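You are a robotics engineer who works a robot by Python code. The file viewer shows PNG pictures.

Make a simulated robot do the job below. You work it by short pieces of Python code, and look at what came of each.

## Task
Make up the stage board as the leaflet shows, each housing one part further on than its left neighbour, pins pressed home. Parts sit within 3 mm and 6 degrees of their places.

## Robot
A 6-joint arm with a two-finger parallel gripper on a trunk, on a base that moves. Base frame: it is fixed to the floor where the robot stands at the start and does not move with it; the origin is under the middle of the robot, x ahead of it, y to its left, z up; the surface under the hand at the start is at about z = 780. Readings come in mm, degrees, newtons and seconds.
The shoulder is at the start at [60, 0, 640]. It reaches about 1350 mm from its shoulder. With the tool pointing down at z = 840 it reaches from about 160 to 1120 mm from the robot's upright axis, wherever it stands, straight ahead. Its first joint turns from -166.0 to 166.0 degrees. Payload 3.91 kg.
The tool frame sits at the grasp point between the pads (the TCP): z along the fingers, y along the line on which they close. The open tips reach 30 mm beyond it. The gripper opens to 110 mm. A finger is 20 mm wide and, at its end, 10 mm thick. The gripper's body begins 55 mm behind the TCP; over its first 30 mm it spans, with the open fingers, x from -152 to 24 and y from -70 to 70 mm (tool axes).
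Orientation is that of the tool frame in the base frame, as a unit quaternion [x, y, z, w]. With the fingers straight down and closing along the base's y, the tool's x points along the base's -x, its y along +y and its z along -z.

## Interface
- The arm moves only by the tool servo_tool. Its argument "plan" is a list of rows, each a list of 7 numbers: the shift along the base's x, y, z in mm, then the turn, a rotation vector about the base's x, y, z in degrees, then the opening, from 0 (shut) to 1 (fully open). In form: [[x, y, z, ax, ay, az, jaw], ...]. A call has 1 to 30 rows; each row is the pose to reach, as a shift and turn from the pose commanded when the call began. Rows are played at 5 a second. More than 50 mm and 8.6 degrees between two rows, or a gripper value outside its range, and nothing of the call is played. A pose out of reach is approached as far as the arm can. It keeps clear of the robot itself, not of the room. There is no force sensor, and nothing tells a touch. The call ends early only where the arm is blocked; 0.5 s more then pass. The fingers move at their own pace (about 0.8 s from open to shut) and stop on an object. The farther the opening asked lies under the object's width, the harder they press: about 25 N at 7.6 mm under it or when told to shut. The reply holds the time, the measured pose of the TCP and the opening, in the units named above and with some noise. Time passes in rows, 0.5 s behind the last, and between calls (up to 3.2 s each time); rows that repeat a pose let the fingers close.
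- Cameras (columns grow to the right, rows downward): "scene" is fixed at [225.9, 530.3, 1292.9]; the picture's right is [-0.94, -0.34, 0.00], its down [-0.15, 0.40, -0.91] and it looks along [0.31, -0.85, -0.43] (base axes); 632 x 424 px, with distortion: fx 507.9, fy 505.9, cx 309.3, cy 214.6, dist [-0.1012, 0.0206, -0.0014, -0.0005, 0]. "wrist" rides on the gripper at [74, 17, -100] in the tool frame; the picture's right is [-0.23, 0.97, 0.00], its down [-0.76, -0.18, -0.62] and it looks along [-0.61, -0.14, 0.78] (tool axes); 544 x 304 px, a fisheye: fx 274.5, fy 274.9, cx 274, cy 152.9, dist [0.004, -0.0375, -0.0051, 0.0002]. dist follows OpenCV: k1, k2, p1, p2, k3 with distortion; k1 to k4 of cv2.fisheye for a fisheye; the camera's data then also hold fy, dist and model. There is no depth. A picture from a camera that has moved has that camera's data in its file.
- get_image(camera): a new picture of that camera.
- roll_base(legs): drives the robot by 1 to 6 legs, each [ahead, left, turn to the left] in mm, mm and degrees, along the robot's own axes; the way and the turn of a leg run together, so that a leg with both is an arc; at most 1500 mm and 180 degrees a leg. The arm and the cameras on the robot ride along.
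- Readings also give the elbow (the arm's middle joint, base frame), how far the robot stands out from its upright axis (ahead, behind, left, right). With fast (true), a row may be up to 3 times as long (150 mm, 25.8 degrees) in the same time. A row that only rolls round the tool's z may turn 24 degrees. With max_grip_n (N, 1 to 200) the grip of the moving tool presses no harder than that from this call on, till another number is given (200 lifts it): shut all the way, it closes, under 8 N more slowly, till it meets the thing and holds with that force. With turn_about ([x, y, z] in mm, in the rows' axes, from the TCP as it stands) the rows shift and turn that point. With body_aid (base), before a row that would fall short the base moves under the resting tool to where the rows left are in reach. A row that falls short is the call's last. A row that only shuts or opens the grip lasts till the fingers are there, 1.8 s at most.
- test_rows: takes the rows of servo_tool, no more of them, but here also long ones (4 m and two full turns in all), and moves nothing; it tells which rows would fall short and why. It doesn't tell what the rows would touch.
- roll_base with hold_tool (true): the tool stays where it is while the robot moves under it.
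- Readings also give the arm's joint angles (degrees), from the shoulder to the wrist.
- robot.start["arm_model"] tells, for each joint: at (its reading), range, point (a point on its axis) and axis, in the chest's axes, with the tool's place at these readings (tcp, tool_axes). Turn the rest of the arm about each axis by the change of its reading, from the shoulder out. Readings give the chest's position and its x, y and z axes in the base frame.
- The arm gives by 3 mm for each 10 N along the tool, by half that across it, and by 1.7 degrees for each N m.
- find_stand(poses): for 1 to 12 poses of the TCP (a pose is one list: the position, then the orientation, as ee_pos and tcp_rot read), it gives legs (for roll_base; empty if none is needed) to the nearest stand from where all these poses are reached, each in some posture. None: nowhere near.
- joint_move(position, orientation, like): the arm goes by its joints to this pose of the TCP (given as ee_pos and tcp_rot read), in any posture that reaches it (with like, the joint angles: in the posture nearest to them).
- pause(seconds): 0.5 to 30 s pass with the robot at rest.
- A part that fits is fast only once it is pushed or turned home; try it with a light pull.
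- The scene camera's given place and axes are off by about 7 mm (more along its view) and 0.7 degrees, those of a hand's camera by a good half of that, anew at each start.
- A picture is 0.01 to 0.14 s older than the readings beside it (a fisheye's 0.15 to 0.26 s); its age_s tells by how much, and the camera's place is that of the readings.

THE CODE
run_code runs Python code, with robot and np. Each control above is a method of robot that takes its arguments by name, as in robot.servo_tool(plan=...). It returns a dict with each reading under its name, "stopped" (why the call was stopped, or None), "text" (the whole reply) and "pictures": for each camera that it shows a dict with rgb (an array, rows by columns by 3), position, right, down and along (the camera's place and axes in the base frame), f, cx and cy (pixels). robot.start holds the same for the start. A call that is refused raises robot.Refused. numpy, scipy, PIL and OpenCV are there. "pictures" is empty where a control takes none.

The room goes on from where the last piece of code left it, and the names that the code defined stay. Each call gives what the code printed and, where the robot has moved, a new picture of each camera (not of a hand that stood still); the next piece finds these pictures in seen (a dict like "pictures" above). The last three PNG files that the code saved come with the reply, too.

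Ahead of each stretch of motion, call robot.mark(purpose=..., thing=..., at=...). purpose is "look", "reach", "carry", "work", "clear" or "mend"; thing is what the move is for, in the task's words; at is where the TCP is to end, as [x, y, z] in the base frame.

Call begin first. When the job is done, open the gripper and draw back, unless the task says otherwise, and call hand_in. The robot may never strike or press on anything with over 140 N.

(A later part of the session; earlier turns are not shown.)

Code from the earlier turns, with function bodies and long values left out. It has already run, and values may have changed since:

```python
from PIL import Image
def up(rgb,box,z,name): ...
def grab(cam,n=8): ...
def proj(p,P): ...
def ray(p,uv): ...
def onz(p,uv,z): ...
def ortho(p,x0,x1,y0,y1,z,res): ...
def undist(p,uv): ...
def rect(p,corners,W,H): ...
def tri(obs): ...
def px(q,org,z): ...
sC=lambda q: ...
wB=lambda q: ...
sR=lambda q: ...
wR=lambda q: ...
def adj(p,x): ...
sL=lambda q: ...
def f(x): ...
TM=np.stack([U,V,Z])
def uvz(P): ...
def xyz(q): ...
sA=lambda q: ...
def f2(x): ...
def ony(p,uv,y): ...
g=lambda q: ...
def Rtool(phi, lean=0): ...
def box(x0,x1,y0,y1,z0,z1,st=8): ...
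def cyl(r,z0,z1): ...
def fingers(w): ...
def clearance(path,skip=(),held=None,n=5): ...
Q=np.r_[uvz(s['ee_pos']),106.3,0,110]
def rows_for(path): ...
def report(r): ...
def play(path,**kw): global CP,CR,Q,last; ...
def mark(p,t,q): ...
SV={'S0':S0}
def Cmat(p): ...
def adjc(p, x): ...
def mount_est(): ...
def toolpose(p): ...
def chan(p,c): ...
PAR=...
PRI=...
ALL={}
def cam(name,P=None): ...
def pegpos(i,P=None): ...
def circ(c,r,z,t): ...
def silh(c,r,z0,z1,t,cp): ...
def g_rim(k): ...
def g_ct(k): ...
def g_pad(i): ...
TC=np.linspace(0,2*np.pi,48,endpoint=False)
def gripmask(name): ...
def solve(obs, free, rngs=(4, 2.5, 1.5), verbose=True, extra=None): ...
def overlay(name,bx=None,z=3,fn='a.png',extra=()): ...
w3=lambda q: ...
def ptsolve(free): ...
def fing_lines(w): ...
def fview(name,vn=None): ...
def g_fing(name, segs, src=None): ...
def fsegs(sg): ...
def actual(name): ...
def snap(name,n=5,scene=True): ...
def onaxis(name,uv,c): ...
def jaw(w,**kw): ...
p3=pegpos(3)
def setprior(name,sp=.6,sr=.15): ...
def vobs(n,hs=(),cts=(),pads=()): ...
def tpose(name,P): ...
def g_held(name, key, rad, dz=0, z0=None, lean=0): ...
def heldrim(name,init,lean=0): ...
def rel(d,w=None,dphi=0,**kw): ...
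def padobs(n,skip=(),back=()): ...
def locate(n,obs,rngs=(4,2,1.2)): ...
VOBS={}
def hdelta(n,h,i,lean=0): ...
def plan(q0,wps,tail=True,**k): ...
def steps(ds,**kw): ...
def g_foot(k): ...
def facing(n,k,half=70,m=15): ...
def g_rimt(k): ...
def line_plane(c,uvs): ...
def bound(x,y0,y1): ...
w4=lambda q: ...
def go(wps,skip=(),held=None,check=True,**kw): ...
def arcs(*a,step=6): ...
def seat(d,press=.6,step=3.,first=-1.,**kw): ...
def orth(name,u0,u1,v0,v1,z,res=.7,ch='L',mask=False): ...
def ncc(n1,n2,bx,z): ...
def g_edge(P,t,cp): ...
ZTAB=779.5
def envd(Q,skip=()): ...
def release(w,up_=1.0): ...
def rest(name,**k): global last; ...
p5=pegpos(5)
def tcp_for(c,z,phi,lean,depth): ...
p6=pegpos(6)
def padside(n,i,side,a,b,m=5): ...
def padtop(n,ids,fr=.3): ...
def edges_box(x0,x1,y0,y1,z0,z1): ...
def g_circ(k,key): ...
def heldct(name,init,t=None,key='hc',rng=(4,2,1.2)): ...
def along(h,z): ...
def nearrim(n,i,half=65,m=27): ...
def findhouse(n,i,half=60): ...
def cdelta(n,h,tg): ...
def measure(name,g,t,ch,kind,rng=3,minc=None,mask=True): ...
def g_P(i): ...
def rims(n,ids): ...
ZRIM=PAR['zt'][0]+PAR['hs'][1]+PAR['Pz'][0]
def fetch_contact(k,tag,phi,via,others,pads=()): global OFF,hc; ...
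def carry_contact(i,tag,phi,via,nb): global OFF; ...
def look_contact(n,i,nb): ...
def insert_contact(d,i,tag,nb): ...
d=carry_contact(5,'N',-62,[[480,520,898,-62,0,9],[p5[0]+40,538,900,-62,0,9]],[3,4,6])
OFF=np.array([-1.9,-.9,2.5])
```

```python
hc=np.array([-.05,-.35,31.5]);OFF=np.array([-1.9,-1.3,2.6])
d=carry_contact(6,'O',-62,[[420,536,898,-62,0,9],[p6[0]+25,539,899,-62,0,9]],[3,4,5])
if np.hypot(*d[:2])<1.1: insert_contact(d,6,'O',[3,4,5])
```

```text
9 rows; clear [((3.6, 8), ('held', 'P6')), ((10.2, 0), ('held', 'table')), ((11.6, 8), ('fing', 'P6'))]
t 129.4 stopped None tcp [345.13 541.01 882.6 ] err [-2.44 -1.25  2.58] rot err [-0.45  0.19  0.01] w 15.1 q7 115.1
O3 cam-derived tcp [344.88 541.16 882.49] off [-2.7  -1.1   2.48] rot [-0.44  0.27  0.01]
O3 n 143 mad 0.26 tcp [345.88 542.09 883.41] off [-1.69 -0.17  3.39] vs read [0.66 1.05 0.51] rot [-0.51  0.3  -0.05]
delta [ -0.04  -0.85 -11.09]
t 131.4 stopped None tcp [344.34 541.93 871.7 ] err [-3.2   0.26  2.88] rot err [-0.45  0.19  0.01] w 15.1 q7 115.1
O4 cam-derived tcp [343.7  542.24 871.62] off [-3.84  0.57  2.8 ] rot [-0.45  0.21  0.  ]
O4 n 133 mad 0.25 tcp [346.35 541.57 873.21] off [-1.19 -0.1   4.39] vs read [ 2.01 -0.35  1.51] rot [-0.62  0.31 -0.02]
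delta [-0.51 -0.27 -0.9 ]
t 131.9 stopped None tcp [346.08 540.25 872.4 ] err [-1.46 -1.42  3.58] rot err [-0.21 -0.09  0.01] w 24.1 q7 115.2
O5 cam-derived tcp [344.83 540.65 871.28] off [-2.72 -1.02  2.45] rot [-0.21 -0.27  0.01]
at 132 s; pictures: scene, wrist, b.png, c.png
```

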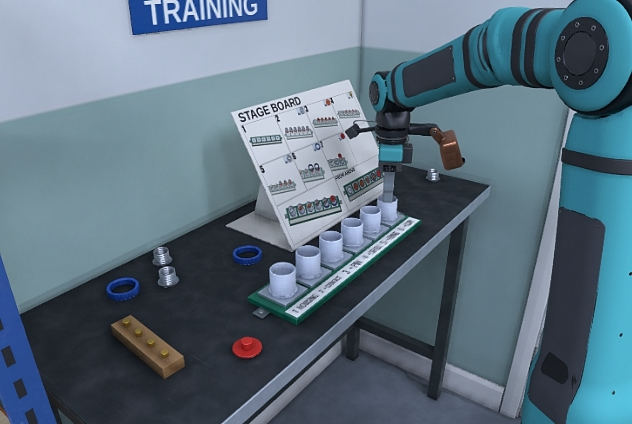

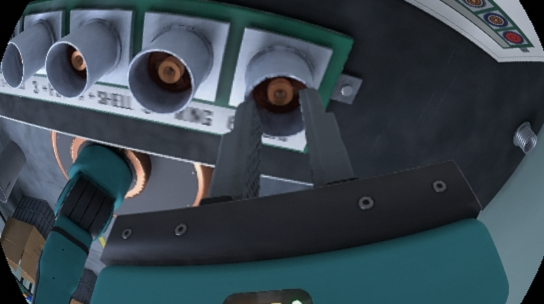

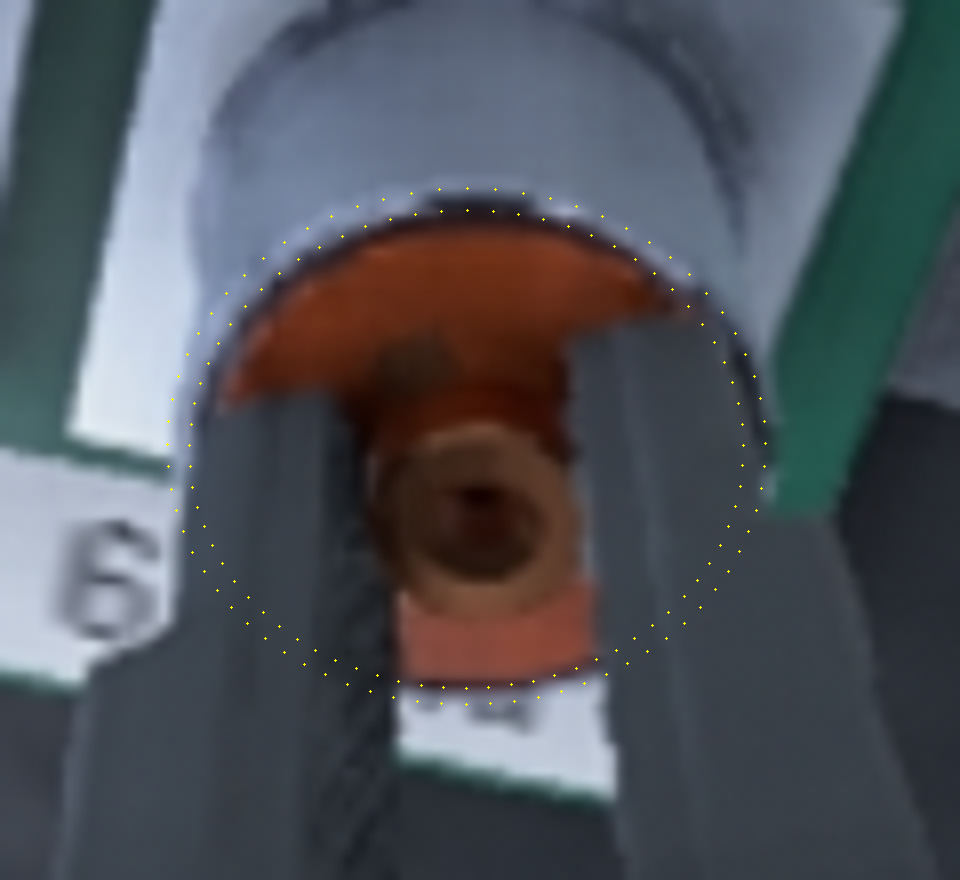

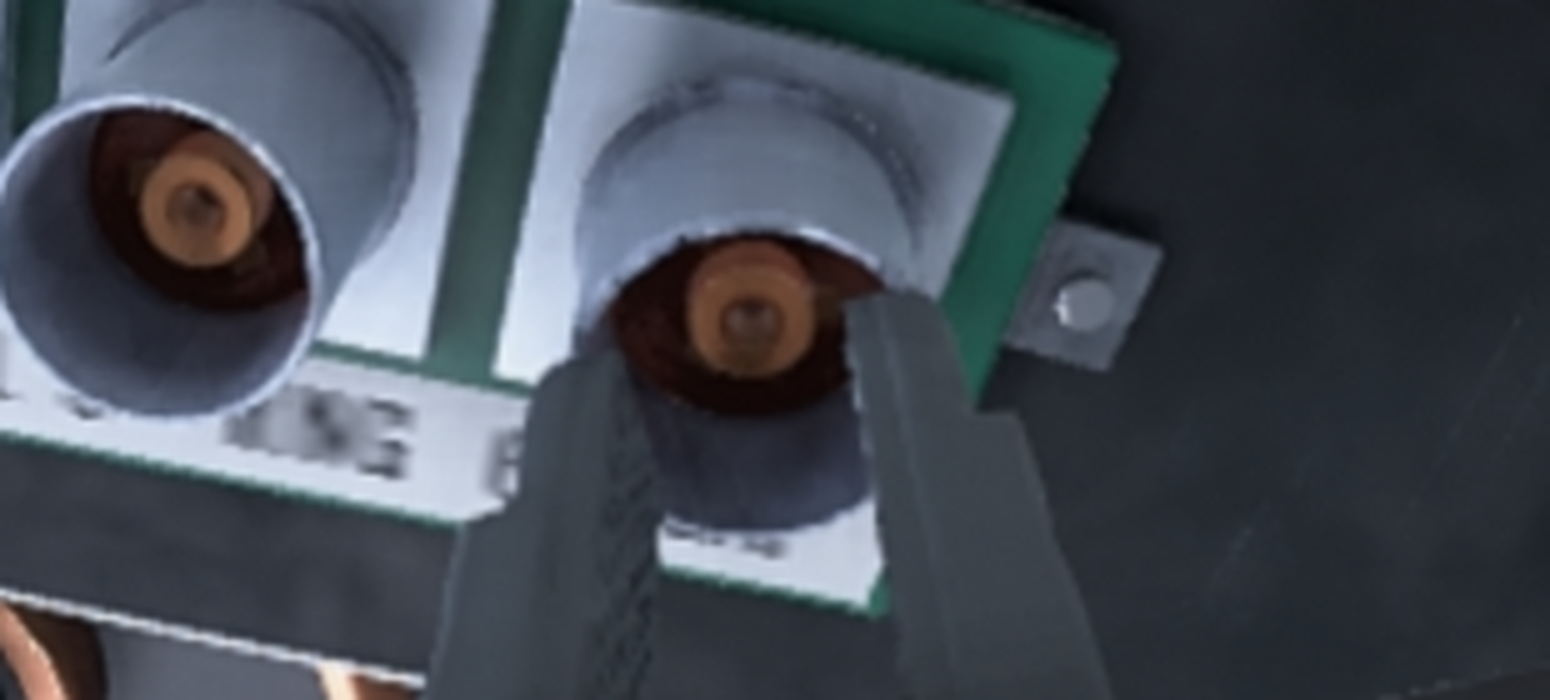

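```python
a=np.array(Image.fromarray(ALL['L2']['rgb']).crop((100,10,200,180)).resize((600,1020),Image.LANCZOS))
b=np.array(Image.fromarray(ALL['M2']['rgb']).crop((95,50,195,220)).resize((600,1020),Image.LANCZOS))
c_=np.array(Image.fromarray(ALL['K2']['rgb']).crop((15,20,115,190)).resize((600,1020),Image.LANCZOS))
Image.fromarray(np.hstack([a,b,c_])).save('a.png')
up(SV['O4']['rgb'],(105,305,195,385),13,'b.png')
pp={'K1':[w3((201,135)),w3((198,267)),w3((205,382)),w3((216,473))],'E1':[w3((172,384)),w3((191,467)),w3((211,538)),w3((231,599))],'S0':[sL((505,886)),sL((553,923)),sL((604,964)),sL((658,1008))]}
for j in range(4):
    X,e=tri([(cam(n),pp[n][j]) for n in pp]);print(uvz(X),np.round(e,2))
```

```text
[-238.28  672.68  805.09] [0.36 1.63 1.97]
[-240.88  638.49  805.57] [0.23 1.81 1.68]
[-243.95  603.6   805.63] [0.4  1.84 1.46]
[-247.23  568.96  805.39] [1.41 2.43 1.06]
at 132 s; pictures: a.png, b.png
```

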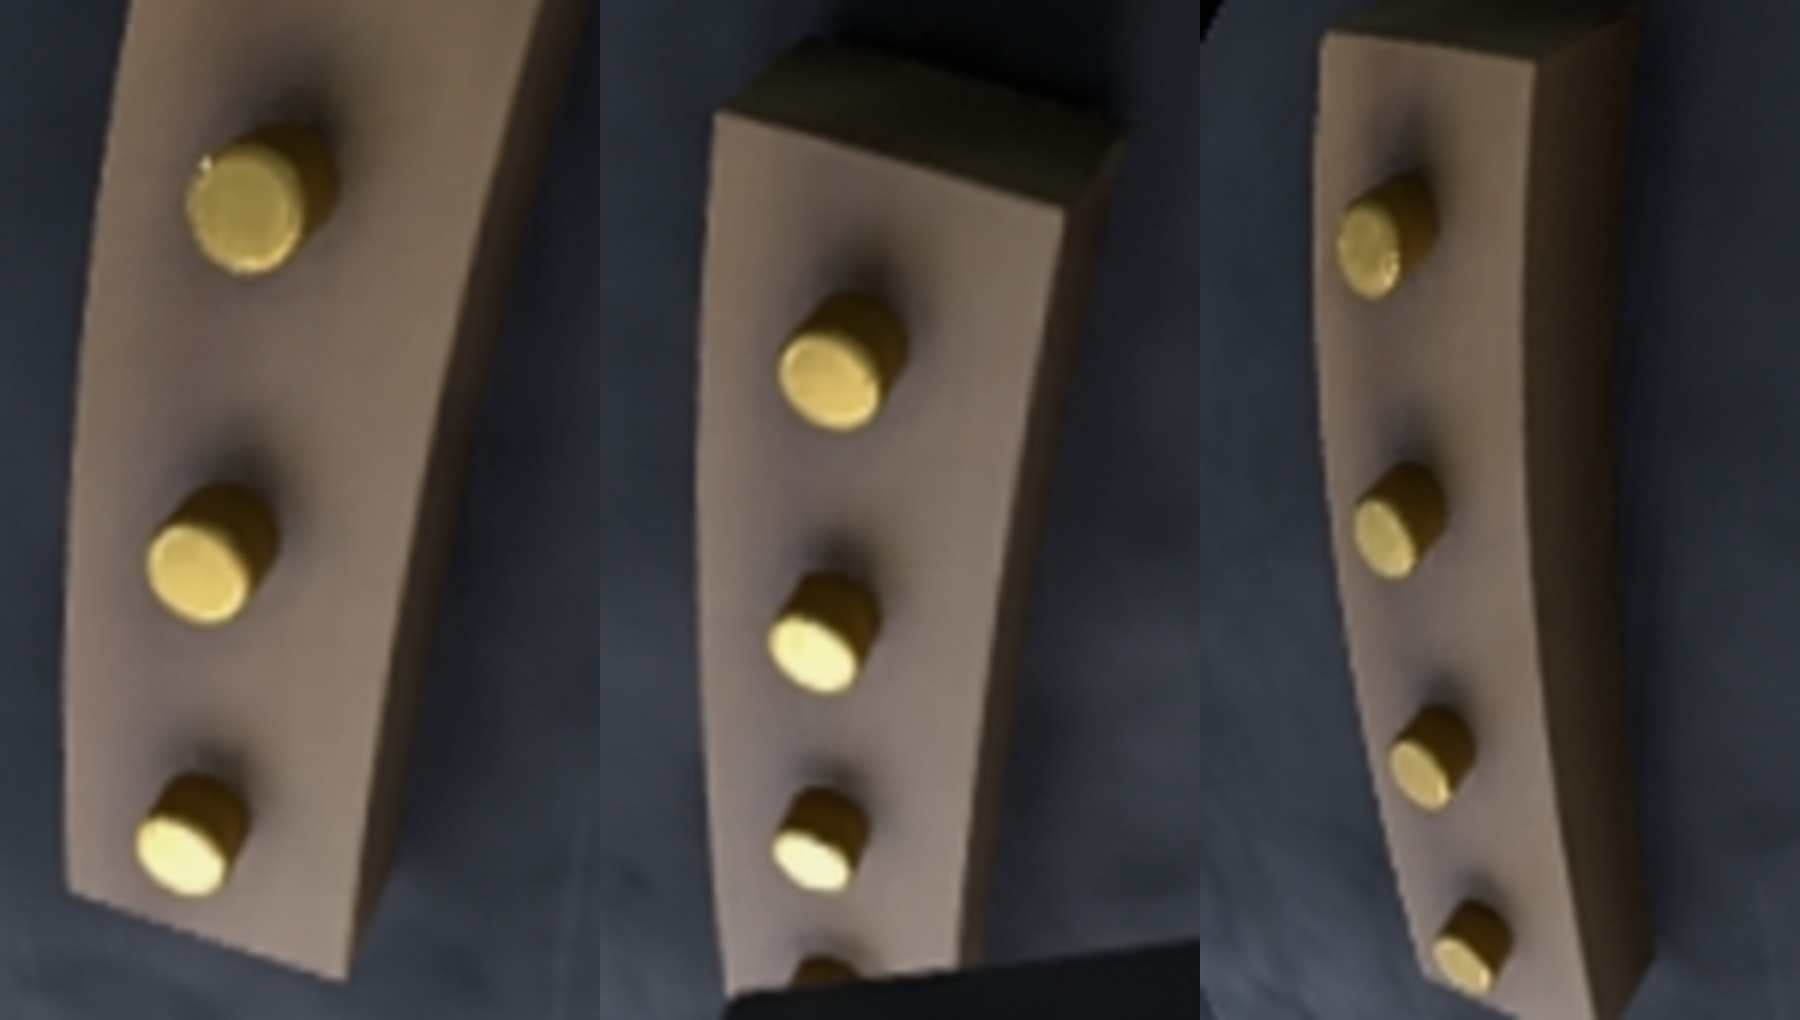

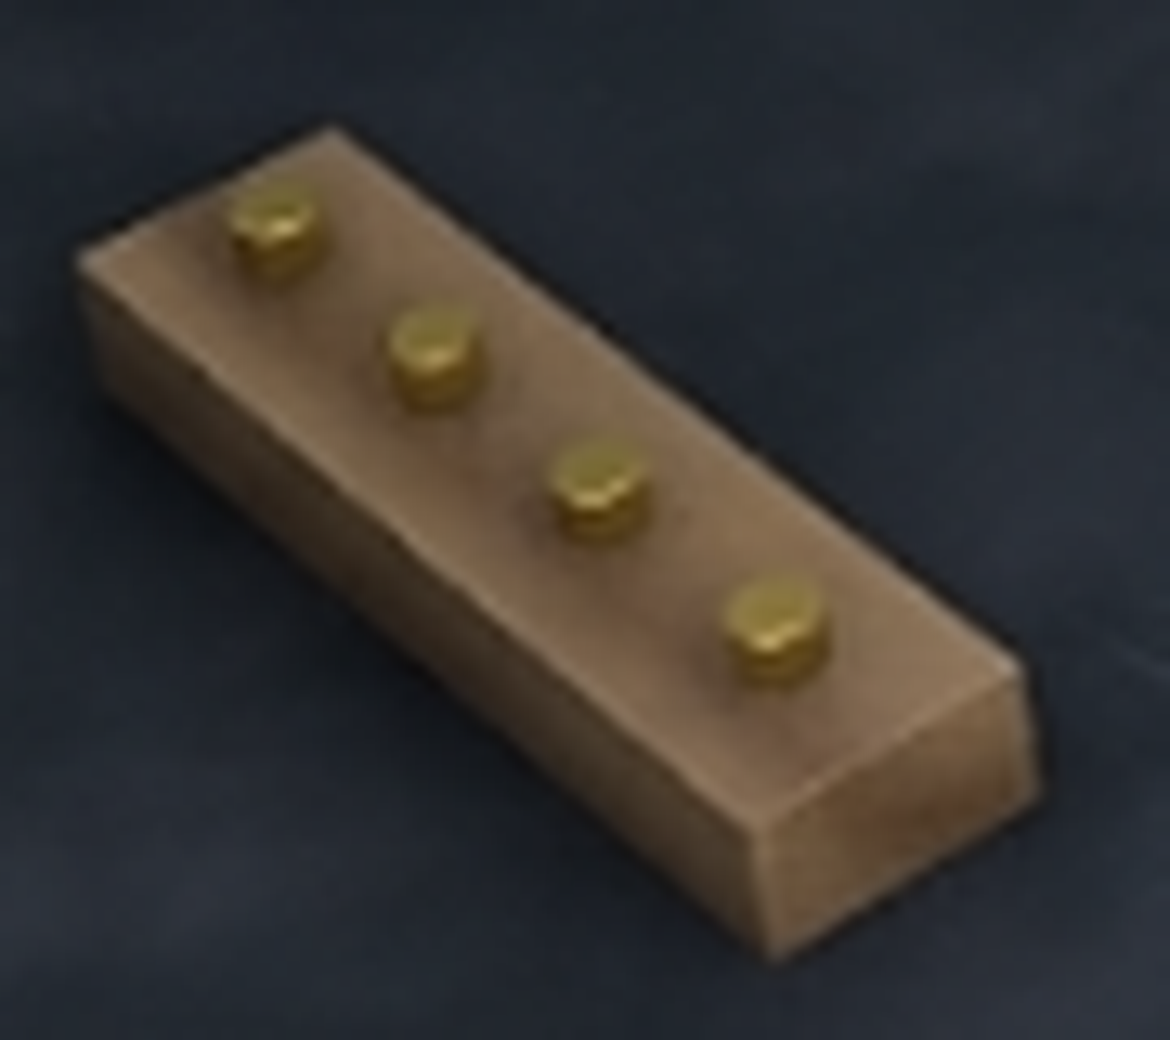

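```python
for j,p_ in enumerate([(-238.3,672.7),(-240.9,638.5),(-244,603.6),(-247.2,569)]): PAR['n%d'%(j+1)]=np.array(p_)
PAR['head']=np.array([5.,805.4-PAR['zt'][0]]);PAR['hbot']=np.array([5.,799-PAR['zt'][0]])
vs=['K1','K2','L1','L2','M1','M2']
for n in('L2','M2'):setprior(n,.7,.15)
T24=TC[::2];ob=[]
for n in vs:
    ob+=[(n,g_circ('n%d'%j,'head'),T24,'L','out',None) for j in range(1,5)]
for n in('K1','K2','L1','M1'): ob+=VOBS[n]
solve(ob,['n1','n2','n3','n4','head']+['d'+n for n in vs],rngs=(4,2.5,1.5))
ob2=[(n,g_circ('n%d'%j,'hbot'),facing(n,'n%d'%j,60,7),'Y','out',None) for n in vs for j in range(1,5)]
PRI['hbot']=(np.array([PAR['head'][0]+.1,18]),np.array([.1,5]))
solve(ob2,['hbot'],rngs=(3,2))
print('head top',PAR['head'][1]+PAR['zt'][0],'bottom',PAR['hbot'][1]+PAR['zt'][0])
ex=[circ(PAR['n%d'%j],PAR['head'][0],PAR['zt'][0]+PAR['head'][1],T24)[0] for j in range(1,5)]
Image.fromarray(np.hstack([overlay('L2',(100,10,200,180),6,None,ex),overlay('M2',(95,50,195,220),6,None,ex),overlay('K2',(15,20,115,190),6,None,ex)])).save('a.png')
cb={'M2':px((717-600,112),(95,50),6),'K2':px((1324-1200,33),(15,20),6),'K1':w3((174,38))}
print('block corner',uvz(tri([(cam(n),cb[n]) for n in cb])[0]))
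cb={'M2':px((1063-600,211),(95,50),6),'K2':px((1534-1200,66),(15,20),6),'K1':w3((280,52))}
print('block corner',uvz(tri([(cam(n),cb[n]) for n in cb])[0]))
```

```text
n 809 mad px 0.22970022009592728
  n1 [-238.36  672.89] +- [0.2  0.15]
  n2 [-241.5   638.13] +- [0.21 0.19]
  n3 [-244.7  603.4] +- [0.23 0.26]
  n4 [-247.83  568.54] +- [0.24 0.35]
  head [ 4.9 25.2] +- [0.02 0.27]
  dK1 [ 0.24  0.22 -0.81 -0.02 -0.01 -0.01] +- [0.26 0.29 0.21 0.09 0.08 0.05]
  dK2 [ 0.47  1.42 -1.14  0.18  0.17  0.06] +- [0.24 0.29 0.23 0.09 0.09 0.07]
  dL1 [ 1.67  0.44 -0.46  0.06 -0.06  0.04] +- [0.34 0.36 0.23 0.12 0.11 0.07]
  dL2 [ 0.6  -0.63 -0.72  0.04 -0.06  0.08] +- [0.33 0.37 0.36 0.12 0.12 0.12]
  dM1 [ 0.07 -0.08  0.05  0.1  -0.1   0.08] +- [0.33 0.32 0.27 0.1  0.1  0.08]
  dM2 [ 2.32  0.79  0.2  -0.17  0.1   0.1 ] +- [0.37 0.36 0.45 0.12 0.12 0.12]
n 87 mad px 0.3659665906743453
  hbot [ 5.07 18.35] +- [0.08 0.13]
head top 806.3770121420896 bottom 799.5288233318167
block corner [-253.83  693.87  799.18]
block corner [-219.26  690.71  798.86]
at 132 s; pictures: a.png
```

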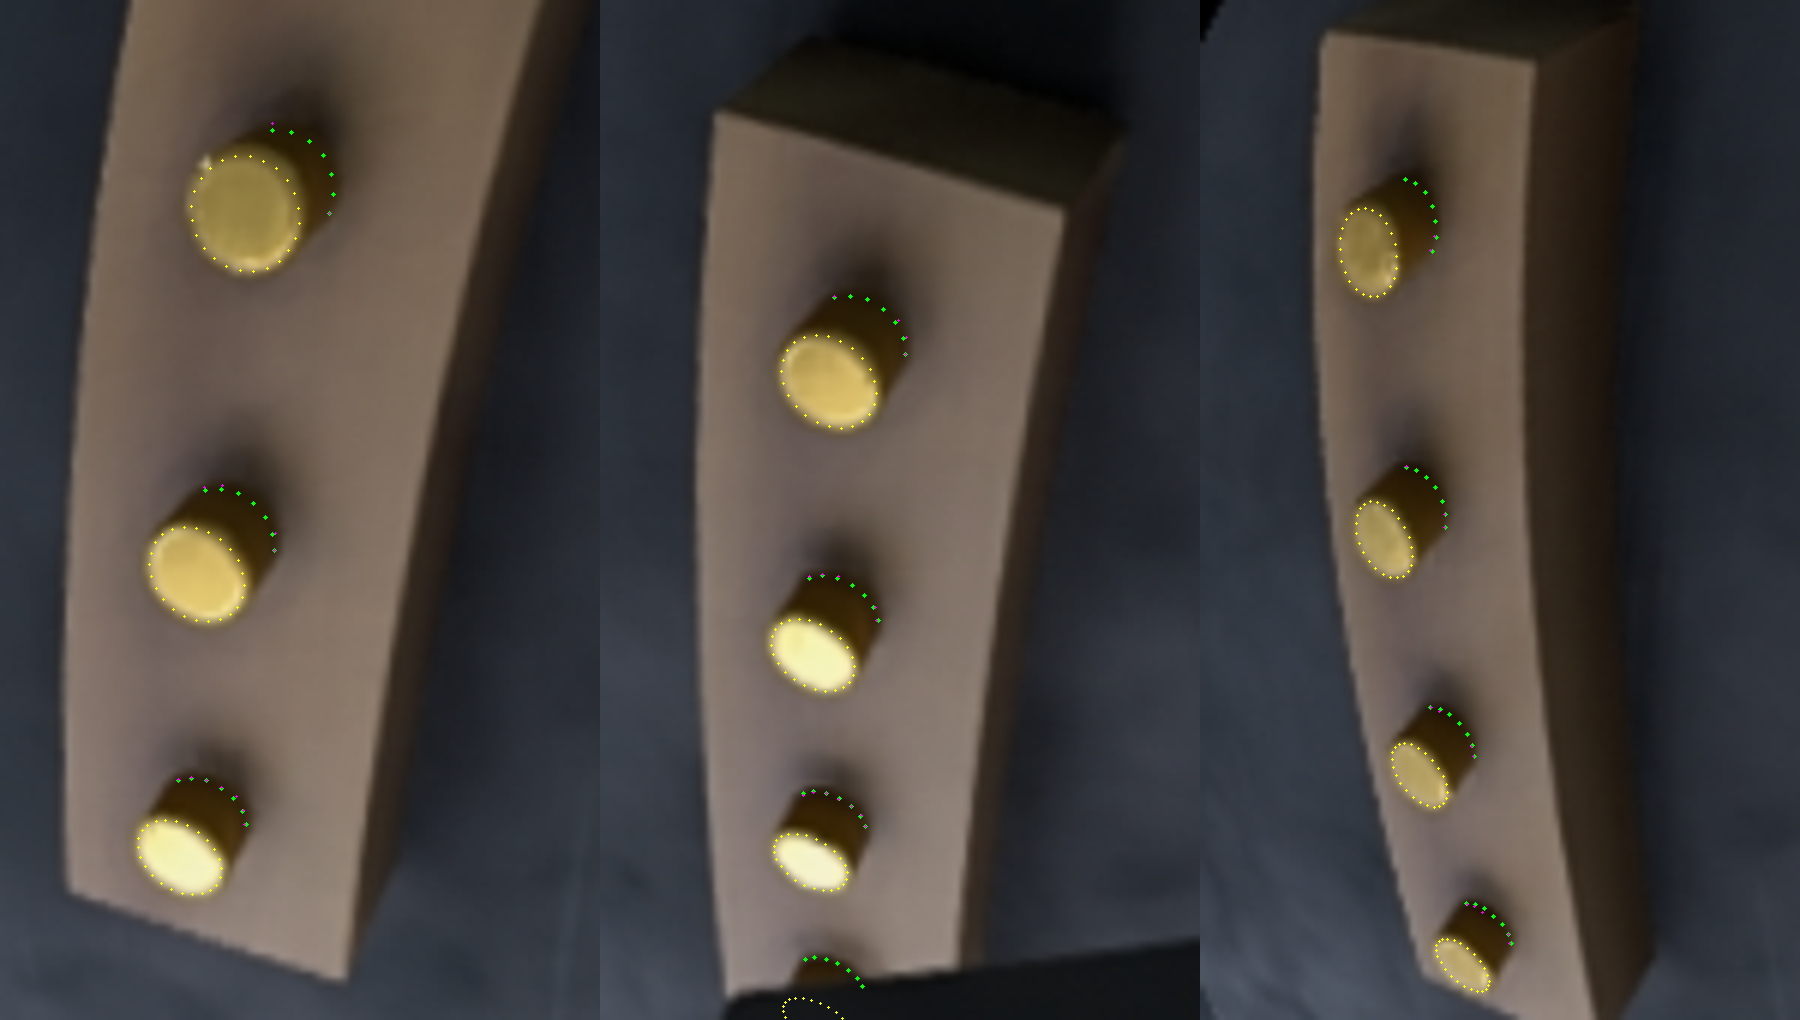

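```python
print('table left',uvz(onz(cam('K1'),[w3((102,586)),w3((40,380)),w3((8,230))],ZTAB)))
for n,uv in [('E1',w3((72,515))),('S0',[30,330])]: print(n,uvz(cam(n)['position']),uvz(ray(cam(n),uv)))
ZN=830.6;PH=-54
def g_head(k): return g_circ(k,'head')
def hover_pin(j,tag,via,left):
    global OFF
    c=PAR['n%d'%j];mark('reach','pin',[*c,ZN])
    go(via+[[*c,866,PH,0,22],[*c,848,PH,0,22]],check=3,vend=8,tail=False);rest(tag+'1',scene=False);n=tag+'1'
    locate(n,[(n,g_head('n%d'%i),T24,'Y','out',None) for i in left],rngs=(6,3,1.5))
    o,R=actual(n);d=np.r_[c,ZN]-(o+np.r_[(R@[0,-.4,27])[:2],0]);print('to grasp',d);return d
OFF=np.array([-2.6,-.8,2.3])
d=hover_pin(4,'Pa',[[*(Q[:2]+OFF[:2]),892,-62,0,24],[-150,560,892,PH,0,22]],[2,3,4]);overlay('Pa1')
```

```text
table left [[-380.52  432.37  779.5 ]
 [-371.17  556.21  779.5 ]
 [-377.05  621.18  779.5 ]]
E1 [-61.49 817.06 970.06] [[-0.7  -0.58 -0.42]]
S0 [-568.76   65.31 1297.07] [[ 0.25  0.8  -0.55]]
19 rows; clear [((10.0, 18), ('fing', 'block')), ((11.1, 0), ('fing', 'P6')), ((20.9, 1), ('fing', 'P5'))]
t 136.9 stopped None tcp [-247.71  568.84  849.1 ] err [-2.48 -0.5   3.4 ] rot err [-0.26 -0.25  0.11] w 21.9 q7 168.2
Pa1 cam-derived tcp [-249.05  568.82  848.09] off [-3.82 -0.52  2.39] rot [-0.31 -0.2   0.13]
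Pa1 n 47 mad 0.38 tcp [-247.56  569.83  848.86] off [-2.33  0.49  3.16] vs read [ 0.15  0.99 -0.24] rot [-0.24 -0.29  0.14]
to grasp [ -0.09  -0.94 -18.26]
at 137 s; pictures: scene, wrist, a.png
```

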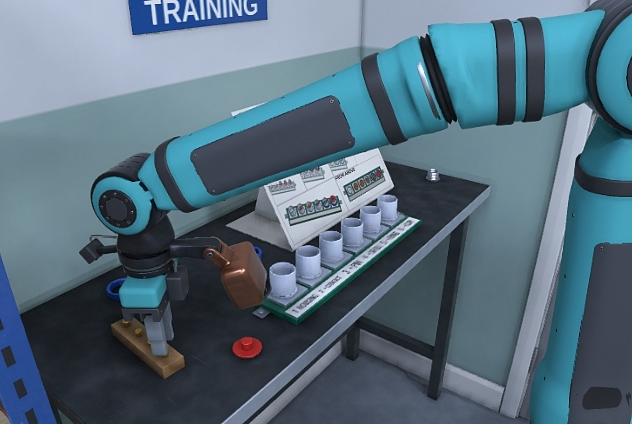

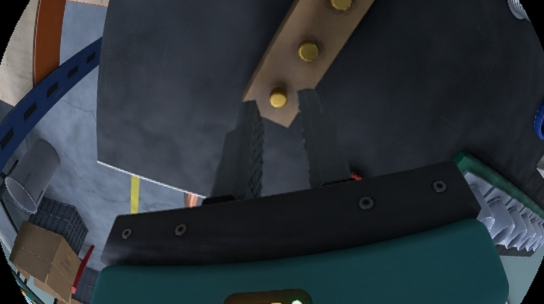

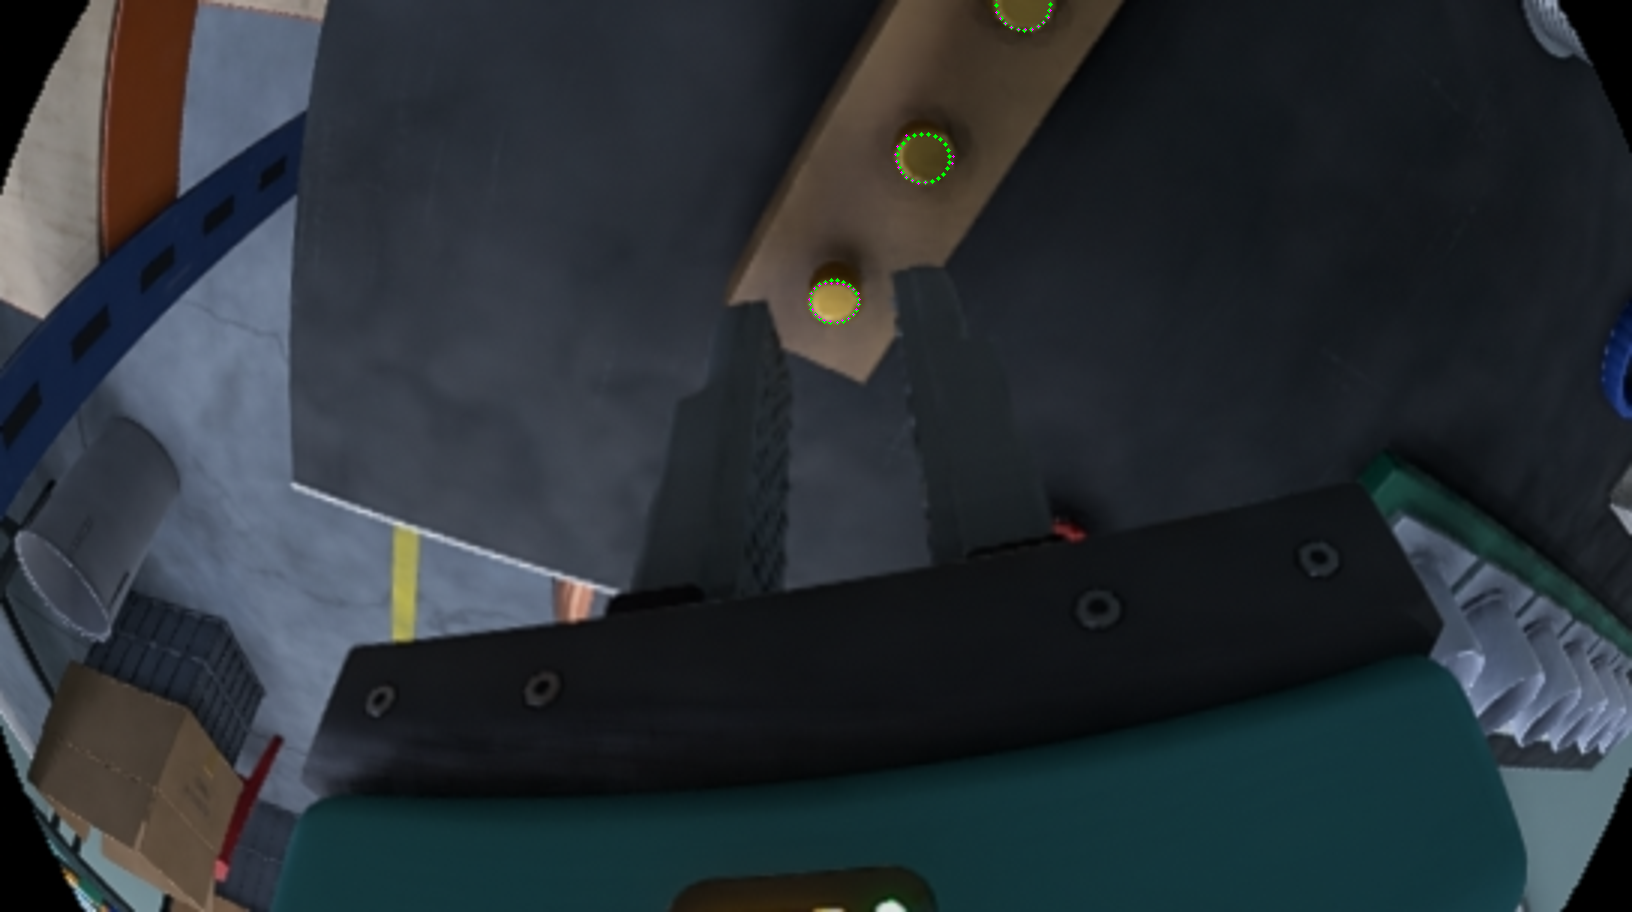

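```python
def heldpin(name,init,ch='L'):
    PAR['hp']=np.array(init,float);PRI['hp']=(np.array(init,float),np.array([3,.5,.3]))
    solve([(name,g_held(name,'hp',lambda P:P['head'][0]),arcs((130,231),(-50,51),step=10),ch,'out',None,False)],['hp'],rngs=(4,2,1.2),verbose=False)
    e=solve.out[0];print(name,'held head in tool',PAR['hp'],'n',len(e),'mad %.2f'%(np.median(abs(e))*1.48));return PAR['hp'].copy()
def grasp_pin(d,tag,others):
    seat(np.r_[d[:2]*.8,d[2]],press=0,step=7,first=-5);r=jaw(0);snap(tag+'2',scene=False);n=tag+'2'
    if others: locate(n,[(n,g_head('n%d'%i),T24,'Y','out',None) for i in others])
    else: setprior(n)
    z=actual(n)[0][2]-806.4;print('head top z in tool',z);return z
zh=grasp_pin(d,'Pa',[3,2]);hp=heldpin('Pa2',[0,-.4,zh]);a=overlay('Pa2',(240,70,320,150),10,None)
mark('carry','pin',[*p3,853]);steps([[0,0,3],[0,0,9],[0,0,18],[0,0,27],[0,0,32]]);snap('Pa3')
heldpin('Pa3',hp);b=overlay('Pa3',(240,70,320,150),10,None);Image.fromarray(np.hstack([a,b])).save('a.png');up(SV['Pa3']['rgb'],(130,310,190,375),14,'b.png')
```

```text
t 138.5 stopped None tcp [-246.95  568.02  829.  ] err [-1.65 -0.57  1.56] rot err [-0.26 -0.25  0.11] w 21.9 q7 168.2
t 139.2 stopped None tcp [-246.83  567.95  829.2 ] err [-1.52 -0.64  1.76] rot err [-0.26 -0.25  0.11] w 9.8 q7 168.2
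Pa2 cam-derived tcp [-247.67  567.01  829.66] off [-2.37 -1.58  2.22] rot [-0.22 -0.17  0.14]
Pa2 n 20 mad 0.52 tcp [-246.63  568.43  829.92] off [-1.33 -0.16  2.48] vs read [0.2  0.48 0.72] rot [-0.2  -0.25  0.18]
head top z in tool 23.51807412102039
Pa2 held head in tool [ 1.3  -0.55 23.54] n 13 mad 0.15
t 140.5 stopped None tcp [-247.53  567.85  861.3 ] err [-2.22 -0.74  1.86] rot err [-0.26 -0.25  0.11] w 9.8 q7 168.3
Pa3 cam-derived tcp [-249.58  566.77  860.55] off [-4.27 -1.82  1.1 ] rot [-0.25 -0.24  0.15]
Pa3 held head in tool [ 1.19 -0.62 23.56] n 14 mad 0.12
at 141 s; pictures: scene, wrist, a.png, b.png
```

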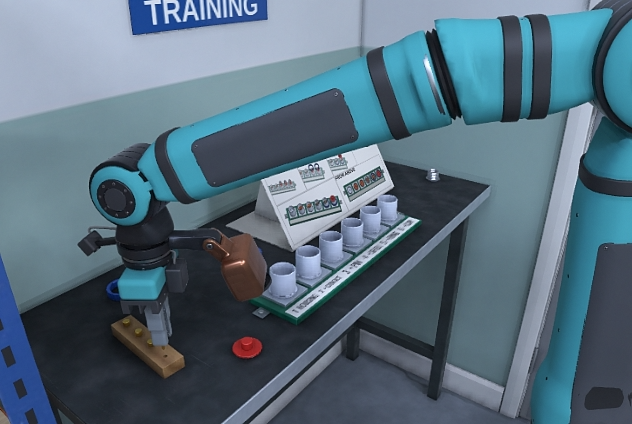

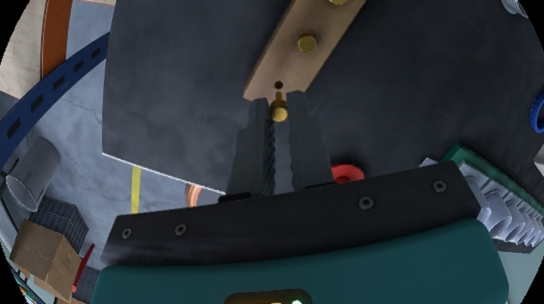

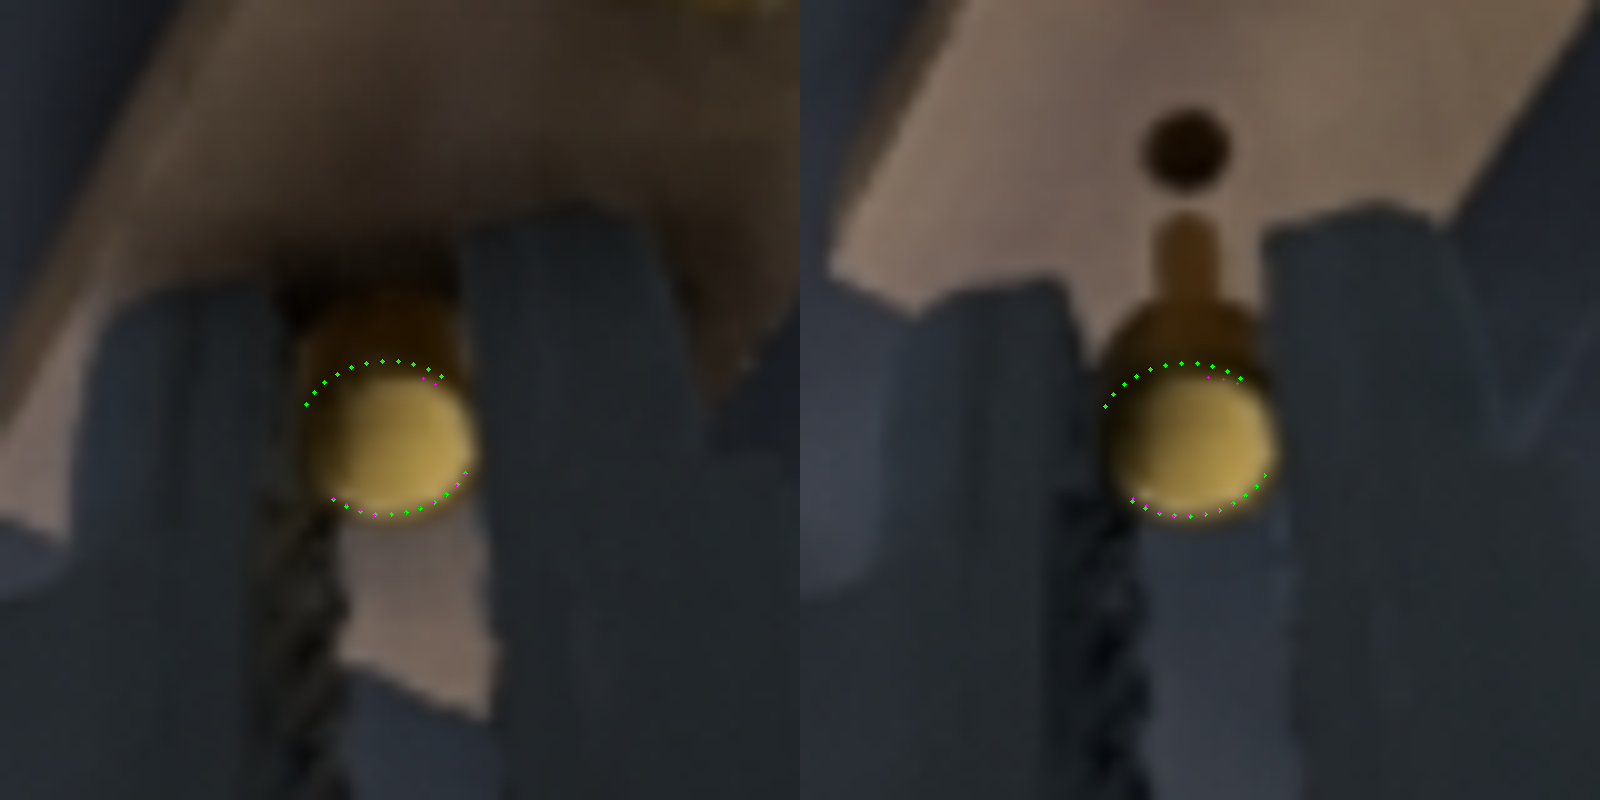

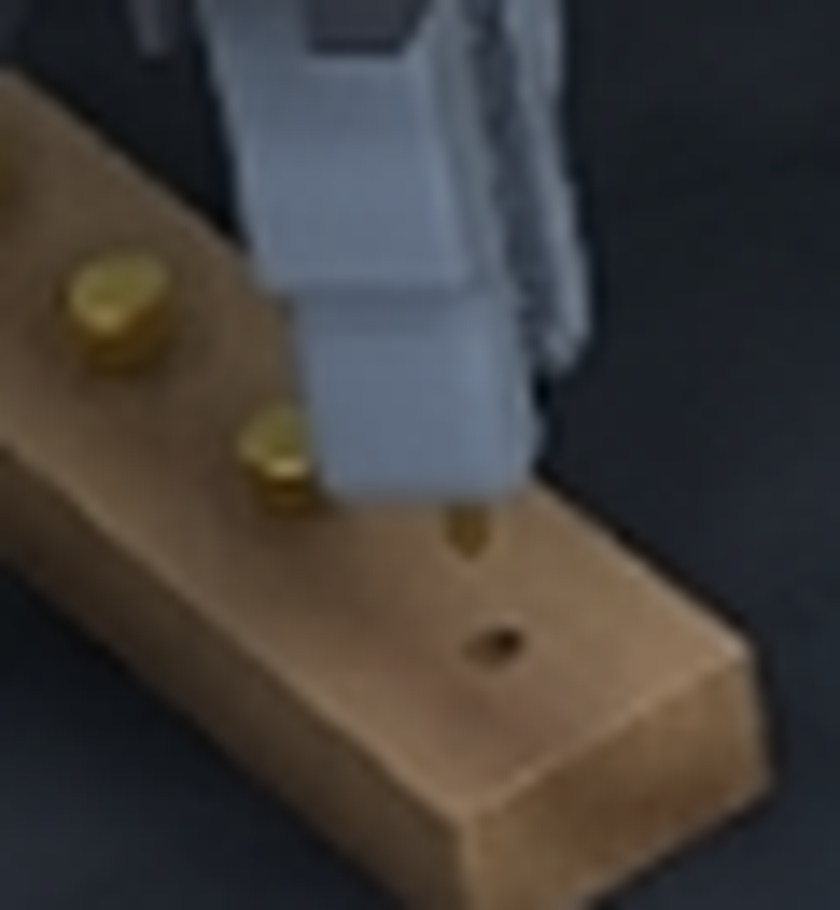

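```python
def intool(n,uv,z):
    o,R=actual(n);k=cam(n);d=R.T@uvz(ray(k,uv)[0]);c=R.T@(uvz(k['position'])-o);return c+d*(z-c[2])/d[2]
setprior('Pa3');o,R=actual('Pa3');print(o)
print('tip by scene',onaxis('SPa3',px((469,556),(130,310),14),(o+R@[.8,-.4,40])[:2])+[0,0,PAR['zt'][0]],'hole',onaxis('SPa3',px((495,647),(130,310),14),PAR['n4'])+[0,0,PAR['zt'][0]])
print('head',intool('Pa3',px((386,447),(240,70),10),23.5),'head bottom near edge',intool('Pa3',px((386,295),(240,70),10),30.5))
for z in(44,46,48,50):print('tip near edge',intool('Pa3',px((386,211),(240,70),10),z))
# stems in the housings
PAR['stm']=np.array([7.5,822.4-PAR['zt'][0]]);SVW={2:['K6','L3','L5'],3:['L5','M3','M5'],4:['M5','N3','N5'],5:['N5','O3','O5'],6:['O5']}
for n,nb,i in [('L5',[1,2,4,5],3),('M5',[2,3,5],4),('N5',[3,4,6],5),('O5',[3,4,5],6)]: locate(n,padtop(n,sorted(nb+[i]),.22)+rims(n,nb))
def stemobs(n,i): return (n,g_circ('T%d'%i,'stm'),facing(n,'T%d'%i,110,23)+np.pi,'R','out',None,False)
ob=[]
for i,vs in SVW.items():
    PAR['T%d'%i]=PAR['P%d'%i].copy();ob+=[stemobs(n,i) for n in vs]
solve(ob,['stm']+['T%d'%i for i in SVW],rngs=(3,2,1.2));print(PAR['stm'][1]+PAR['zt'][0])
for i in SVW:print(i,PAR['T%d'%i]-PAR['P%d'%i],PAR['T%d'%i]-pegpos(i))
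overlay('M5',(130,30,440,170),5,'a.png')
```

```text
[-248.55  567.31  860.92]
tip by scene [ -0.9    0.57 811.9 ] hole [ -0.65   0.41 798.13]
head [ 0.8  -0.68 23.5 ] head bottom near edge [ 6.33  0.7  30.5 ]
tip near edge [ 4.88  0.59 44.  ]
tip near edge [ 3.91  0.4  46.  ]
tip near edge [ 2.93  0.21 48.  ]
tip near edge [ 1.96  0.02 50.  ]
L5 n 224 mad 0.29 tcp [129.41 541.39 873.33] off [-2.58 -0.97  3.26] vs read [0.51 0.26 0.83] rot [-0.18 -0.02 -0.09]
M5 n 160 mad 0.26 tcp [202.11 539.47 872.99] off [-1.28 -1.24  2.43] vs read [-0.53  0.01  1.49] rot [-0.46  0.29 -0.06]
N5 n 181 mad 0.24 tcp [274.04 540.66 872.6 ] off [-2.58 -1.7   3.38] vs read [-0.29 -0.17  1.4 ] rot [-0.22  0.03 -0.36]
O5 n 131 mad 0.27 tcp [345.76 541.25 872.97] off [-1.78 -0.41  4.14] vs read [-0.32  1.01  0.57] rot [-0.29 -0.04 -0.07]
n 298 mad px 0.2747658317508694
  stm [ 7.92 41.31] +- [0.04 0.16]
  T2 [ 58.43 542.14] +- [0.06 0.09]
  T3 [129.48 541.42] +- [0.06 0.09]
  T4 [201.55 540.14] +- [0.07 0.1 ]
  T5 [274.15 540.43] +- [0.08 0.1 ]
  T6 [346.66 540.39] +- [0.1  0.14]
822.4881097688675
2 [0.97 0.04] [0.71 0.65]
3 [ 0.04 -0.42] [-0.24  0.24]
4 [ 0.28 -0.36] [-0.16 -0.73]
5 [-0.01 -0.76] [ 0.44 -0.13]
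6 [ 1.27 -0.37] [0.94 0.14]
at 141 s; pictures: a.png
```

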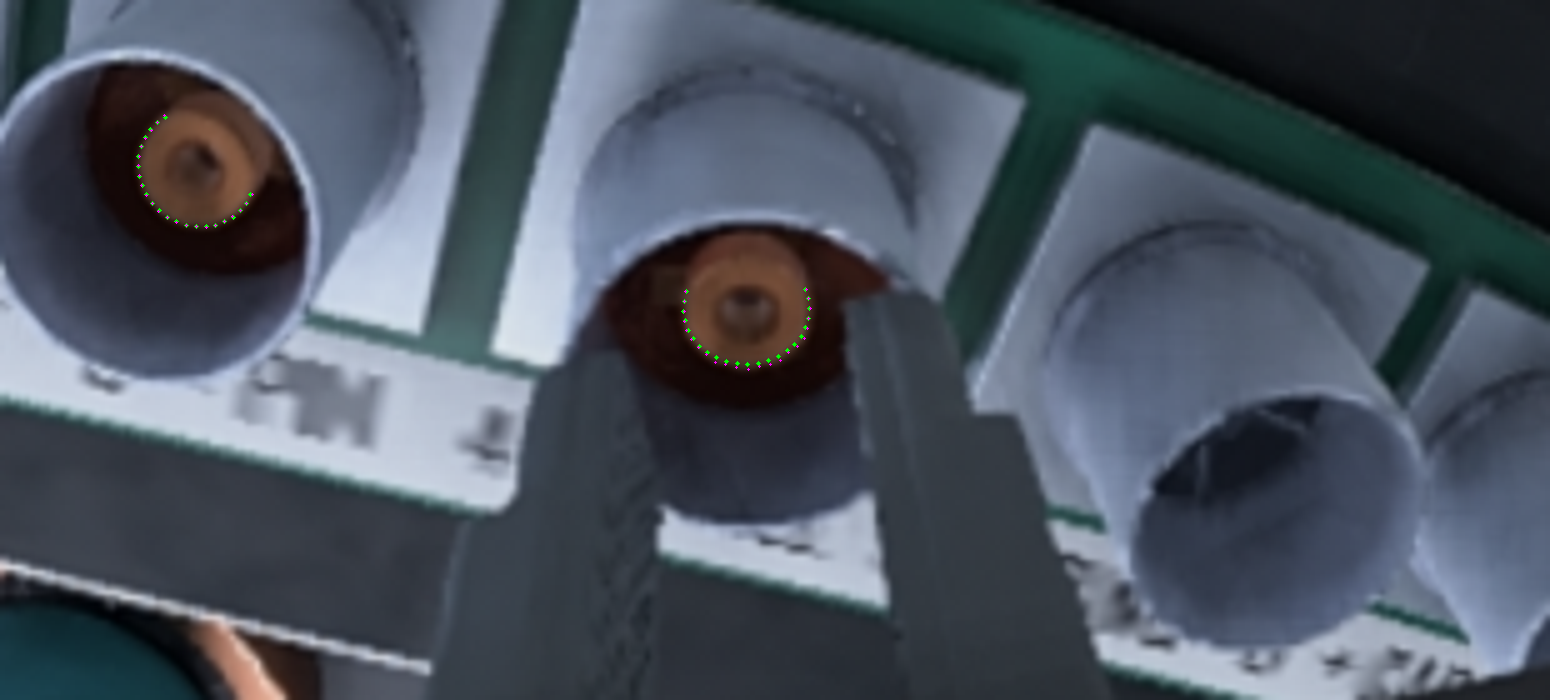

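```python
hp=np.array([1.05,-.5,23.5]);ZSTEM=822.5;BL=dict()
HP=np.vstack([cyl(5,24,30),cyl(2,33,48),cyl(2,48.5,48.5)])
def look_pin(n,i,nb,aim=None):
    locate(n,padtop(n,sorted(nb+[i]),.22)+rims(n,nb));o,R=actual(n)
    if aim is None: aim=PAR['P%d'%i]*.5+PAR['T%d'%i]*.25+pegpos(i)*.25
    d=np.r_[aim,0]-(o+R@(hp+[0,0,20]));d[2]=ZSTEM-(o+R@(hp+[0,0,7]))[2];print('delta to home',d)
    return d
def carry_pin(i,tag,phi,via,nb):
    t=PAR['P%d'%i]-((TM@Rtool(phi))@hp)[:2];mark('carry','pin',[*t,853])
    go(via+[[*t,903,phi,0,0],[*t,886,phi,0,0],[*t,876,phi,0,0]],held=HP,skip=['P%d'%i,'block'],check=4,vend=6,tail=False,blend=14);rest(tag+'4')
    d=look_pin(tag+'4',i,nb);o,R=actual(tag+'4');solve.obs=[]
    overlay(tag+'4',(225,50,335,150),9,'a.png',[circ(PAR['T%d'%i],7.9,ZSTEM,TC)[0],circ(PAR['P%d'%i],20,ZRIM,TC)[0],circ((0,0),2,0,TC[::4])[0]+o+R@(hp+[0,0,25])]);return d
_fingers=fingers
def fingers(w): return _fingers(max(w,10))
OFF=np.array([-2.0,-.8,2.6])
d=carry_pin(3,'Pa',-56,[[-225,565,895,PH,0,0],[-80,552,905,-55,0,0]],[1,2,4,5])
```

```text
15 rows; clear [((14.0, 9), ('held', 'P2')), ((14.7, 7), ('held', 'P1')), ((30.5, 14), ('held', 'board'))]
t 144.3 stopped None tcp [130.49 540.34 877.3 ] err [-1.96 -1.7   3.9 ] rot err [-0.2   0.16  0.02] w 9.8 q7 128.9
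Pa4 cam-derived tcp [130.08 541.53 875.89] off [-2.37 -0.52  2.49] rot [-0.19  0.12  0.02]
Pa4 n 208 mad 0.29 tcp [130.42 541.2  877.06] off [-2.03 -0.84  3.66] vs read [-0.07  0.86 -0.24] rot [-0.3  -0.04  0.04]
delta to home [  0.07   0.   -24.06]
at 145 s; pictures: scene, wrist, a.png
```

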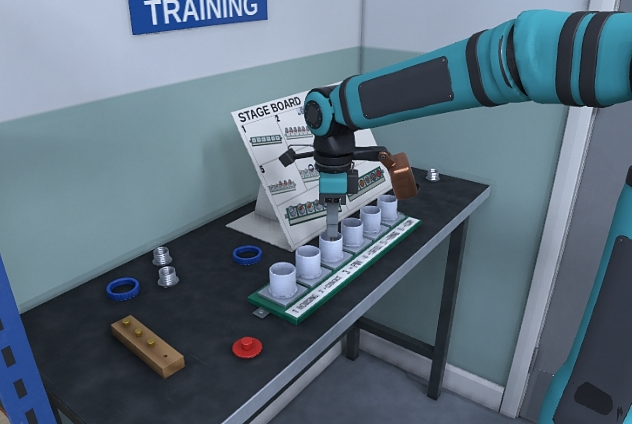

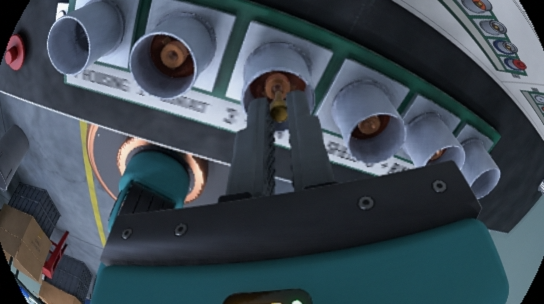

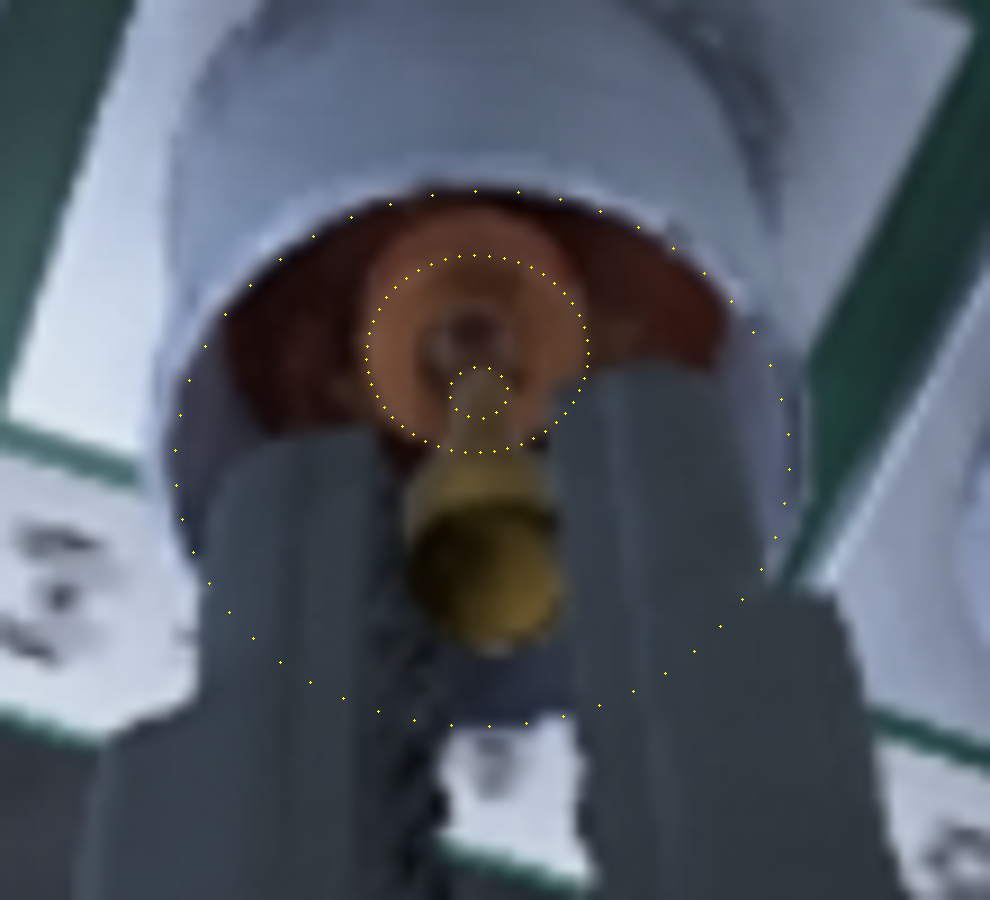

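```python
mark('work','pin',[*p3,853]);QH=Q.copy();QH[2]+=d[2]
seat(d,press=0,step=3.5,first=-2);rest('Pa5');d=look_pin('Pa5',3,[1,2,4,5]);heldpin('Pa5',hp)
overlay('Pa5',(225,60,335,170),9,'a.png')
```

```text
t 146.8 stopped None tcp [129.7  540.53 854.7 ] err [-2.82 -1.52  5.36] rot err [-0.15  0.06  0.02] w 9.8 q7 128.9
Pa5 cam-derived tcp [130.05 541.35 854.98] off [-2.47 -0.7   5.64] rot [-0.1   0.11 -0.01]
Pa5 n 158 mad 0.28 tcp [129.81 541.38 855.9 ] off [-2.71 -0.67  6.56] vs read [0.11 0.85 1.3 ] rot [-0.19 -0.05  0.05]
delta to home [ 0.67 -0.26 -2.9 ]
Pa5 held head in tool [ 0.8  -1.13 23.49] n 15 mad 0.33
at 147 s; pictures: scene, wrist, a.png
```

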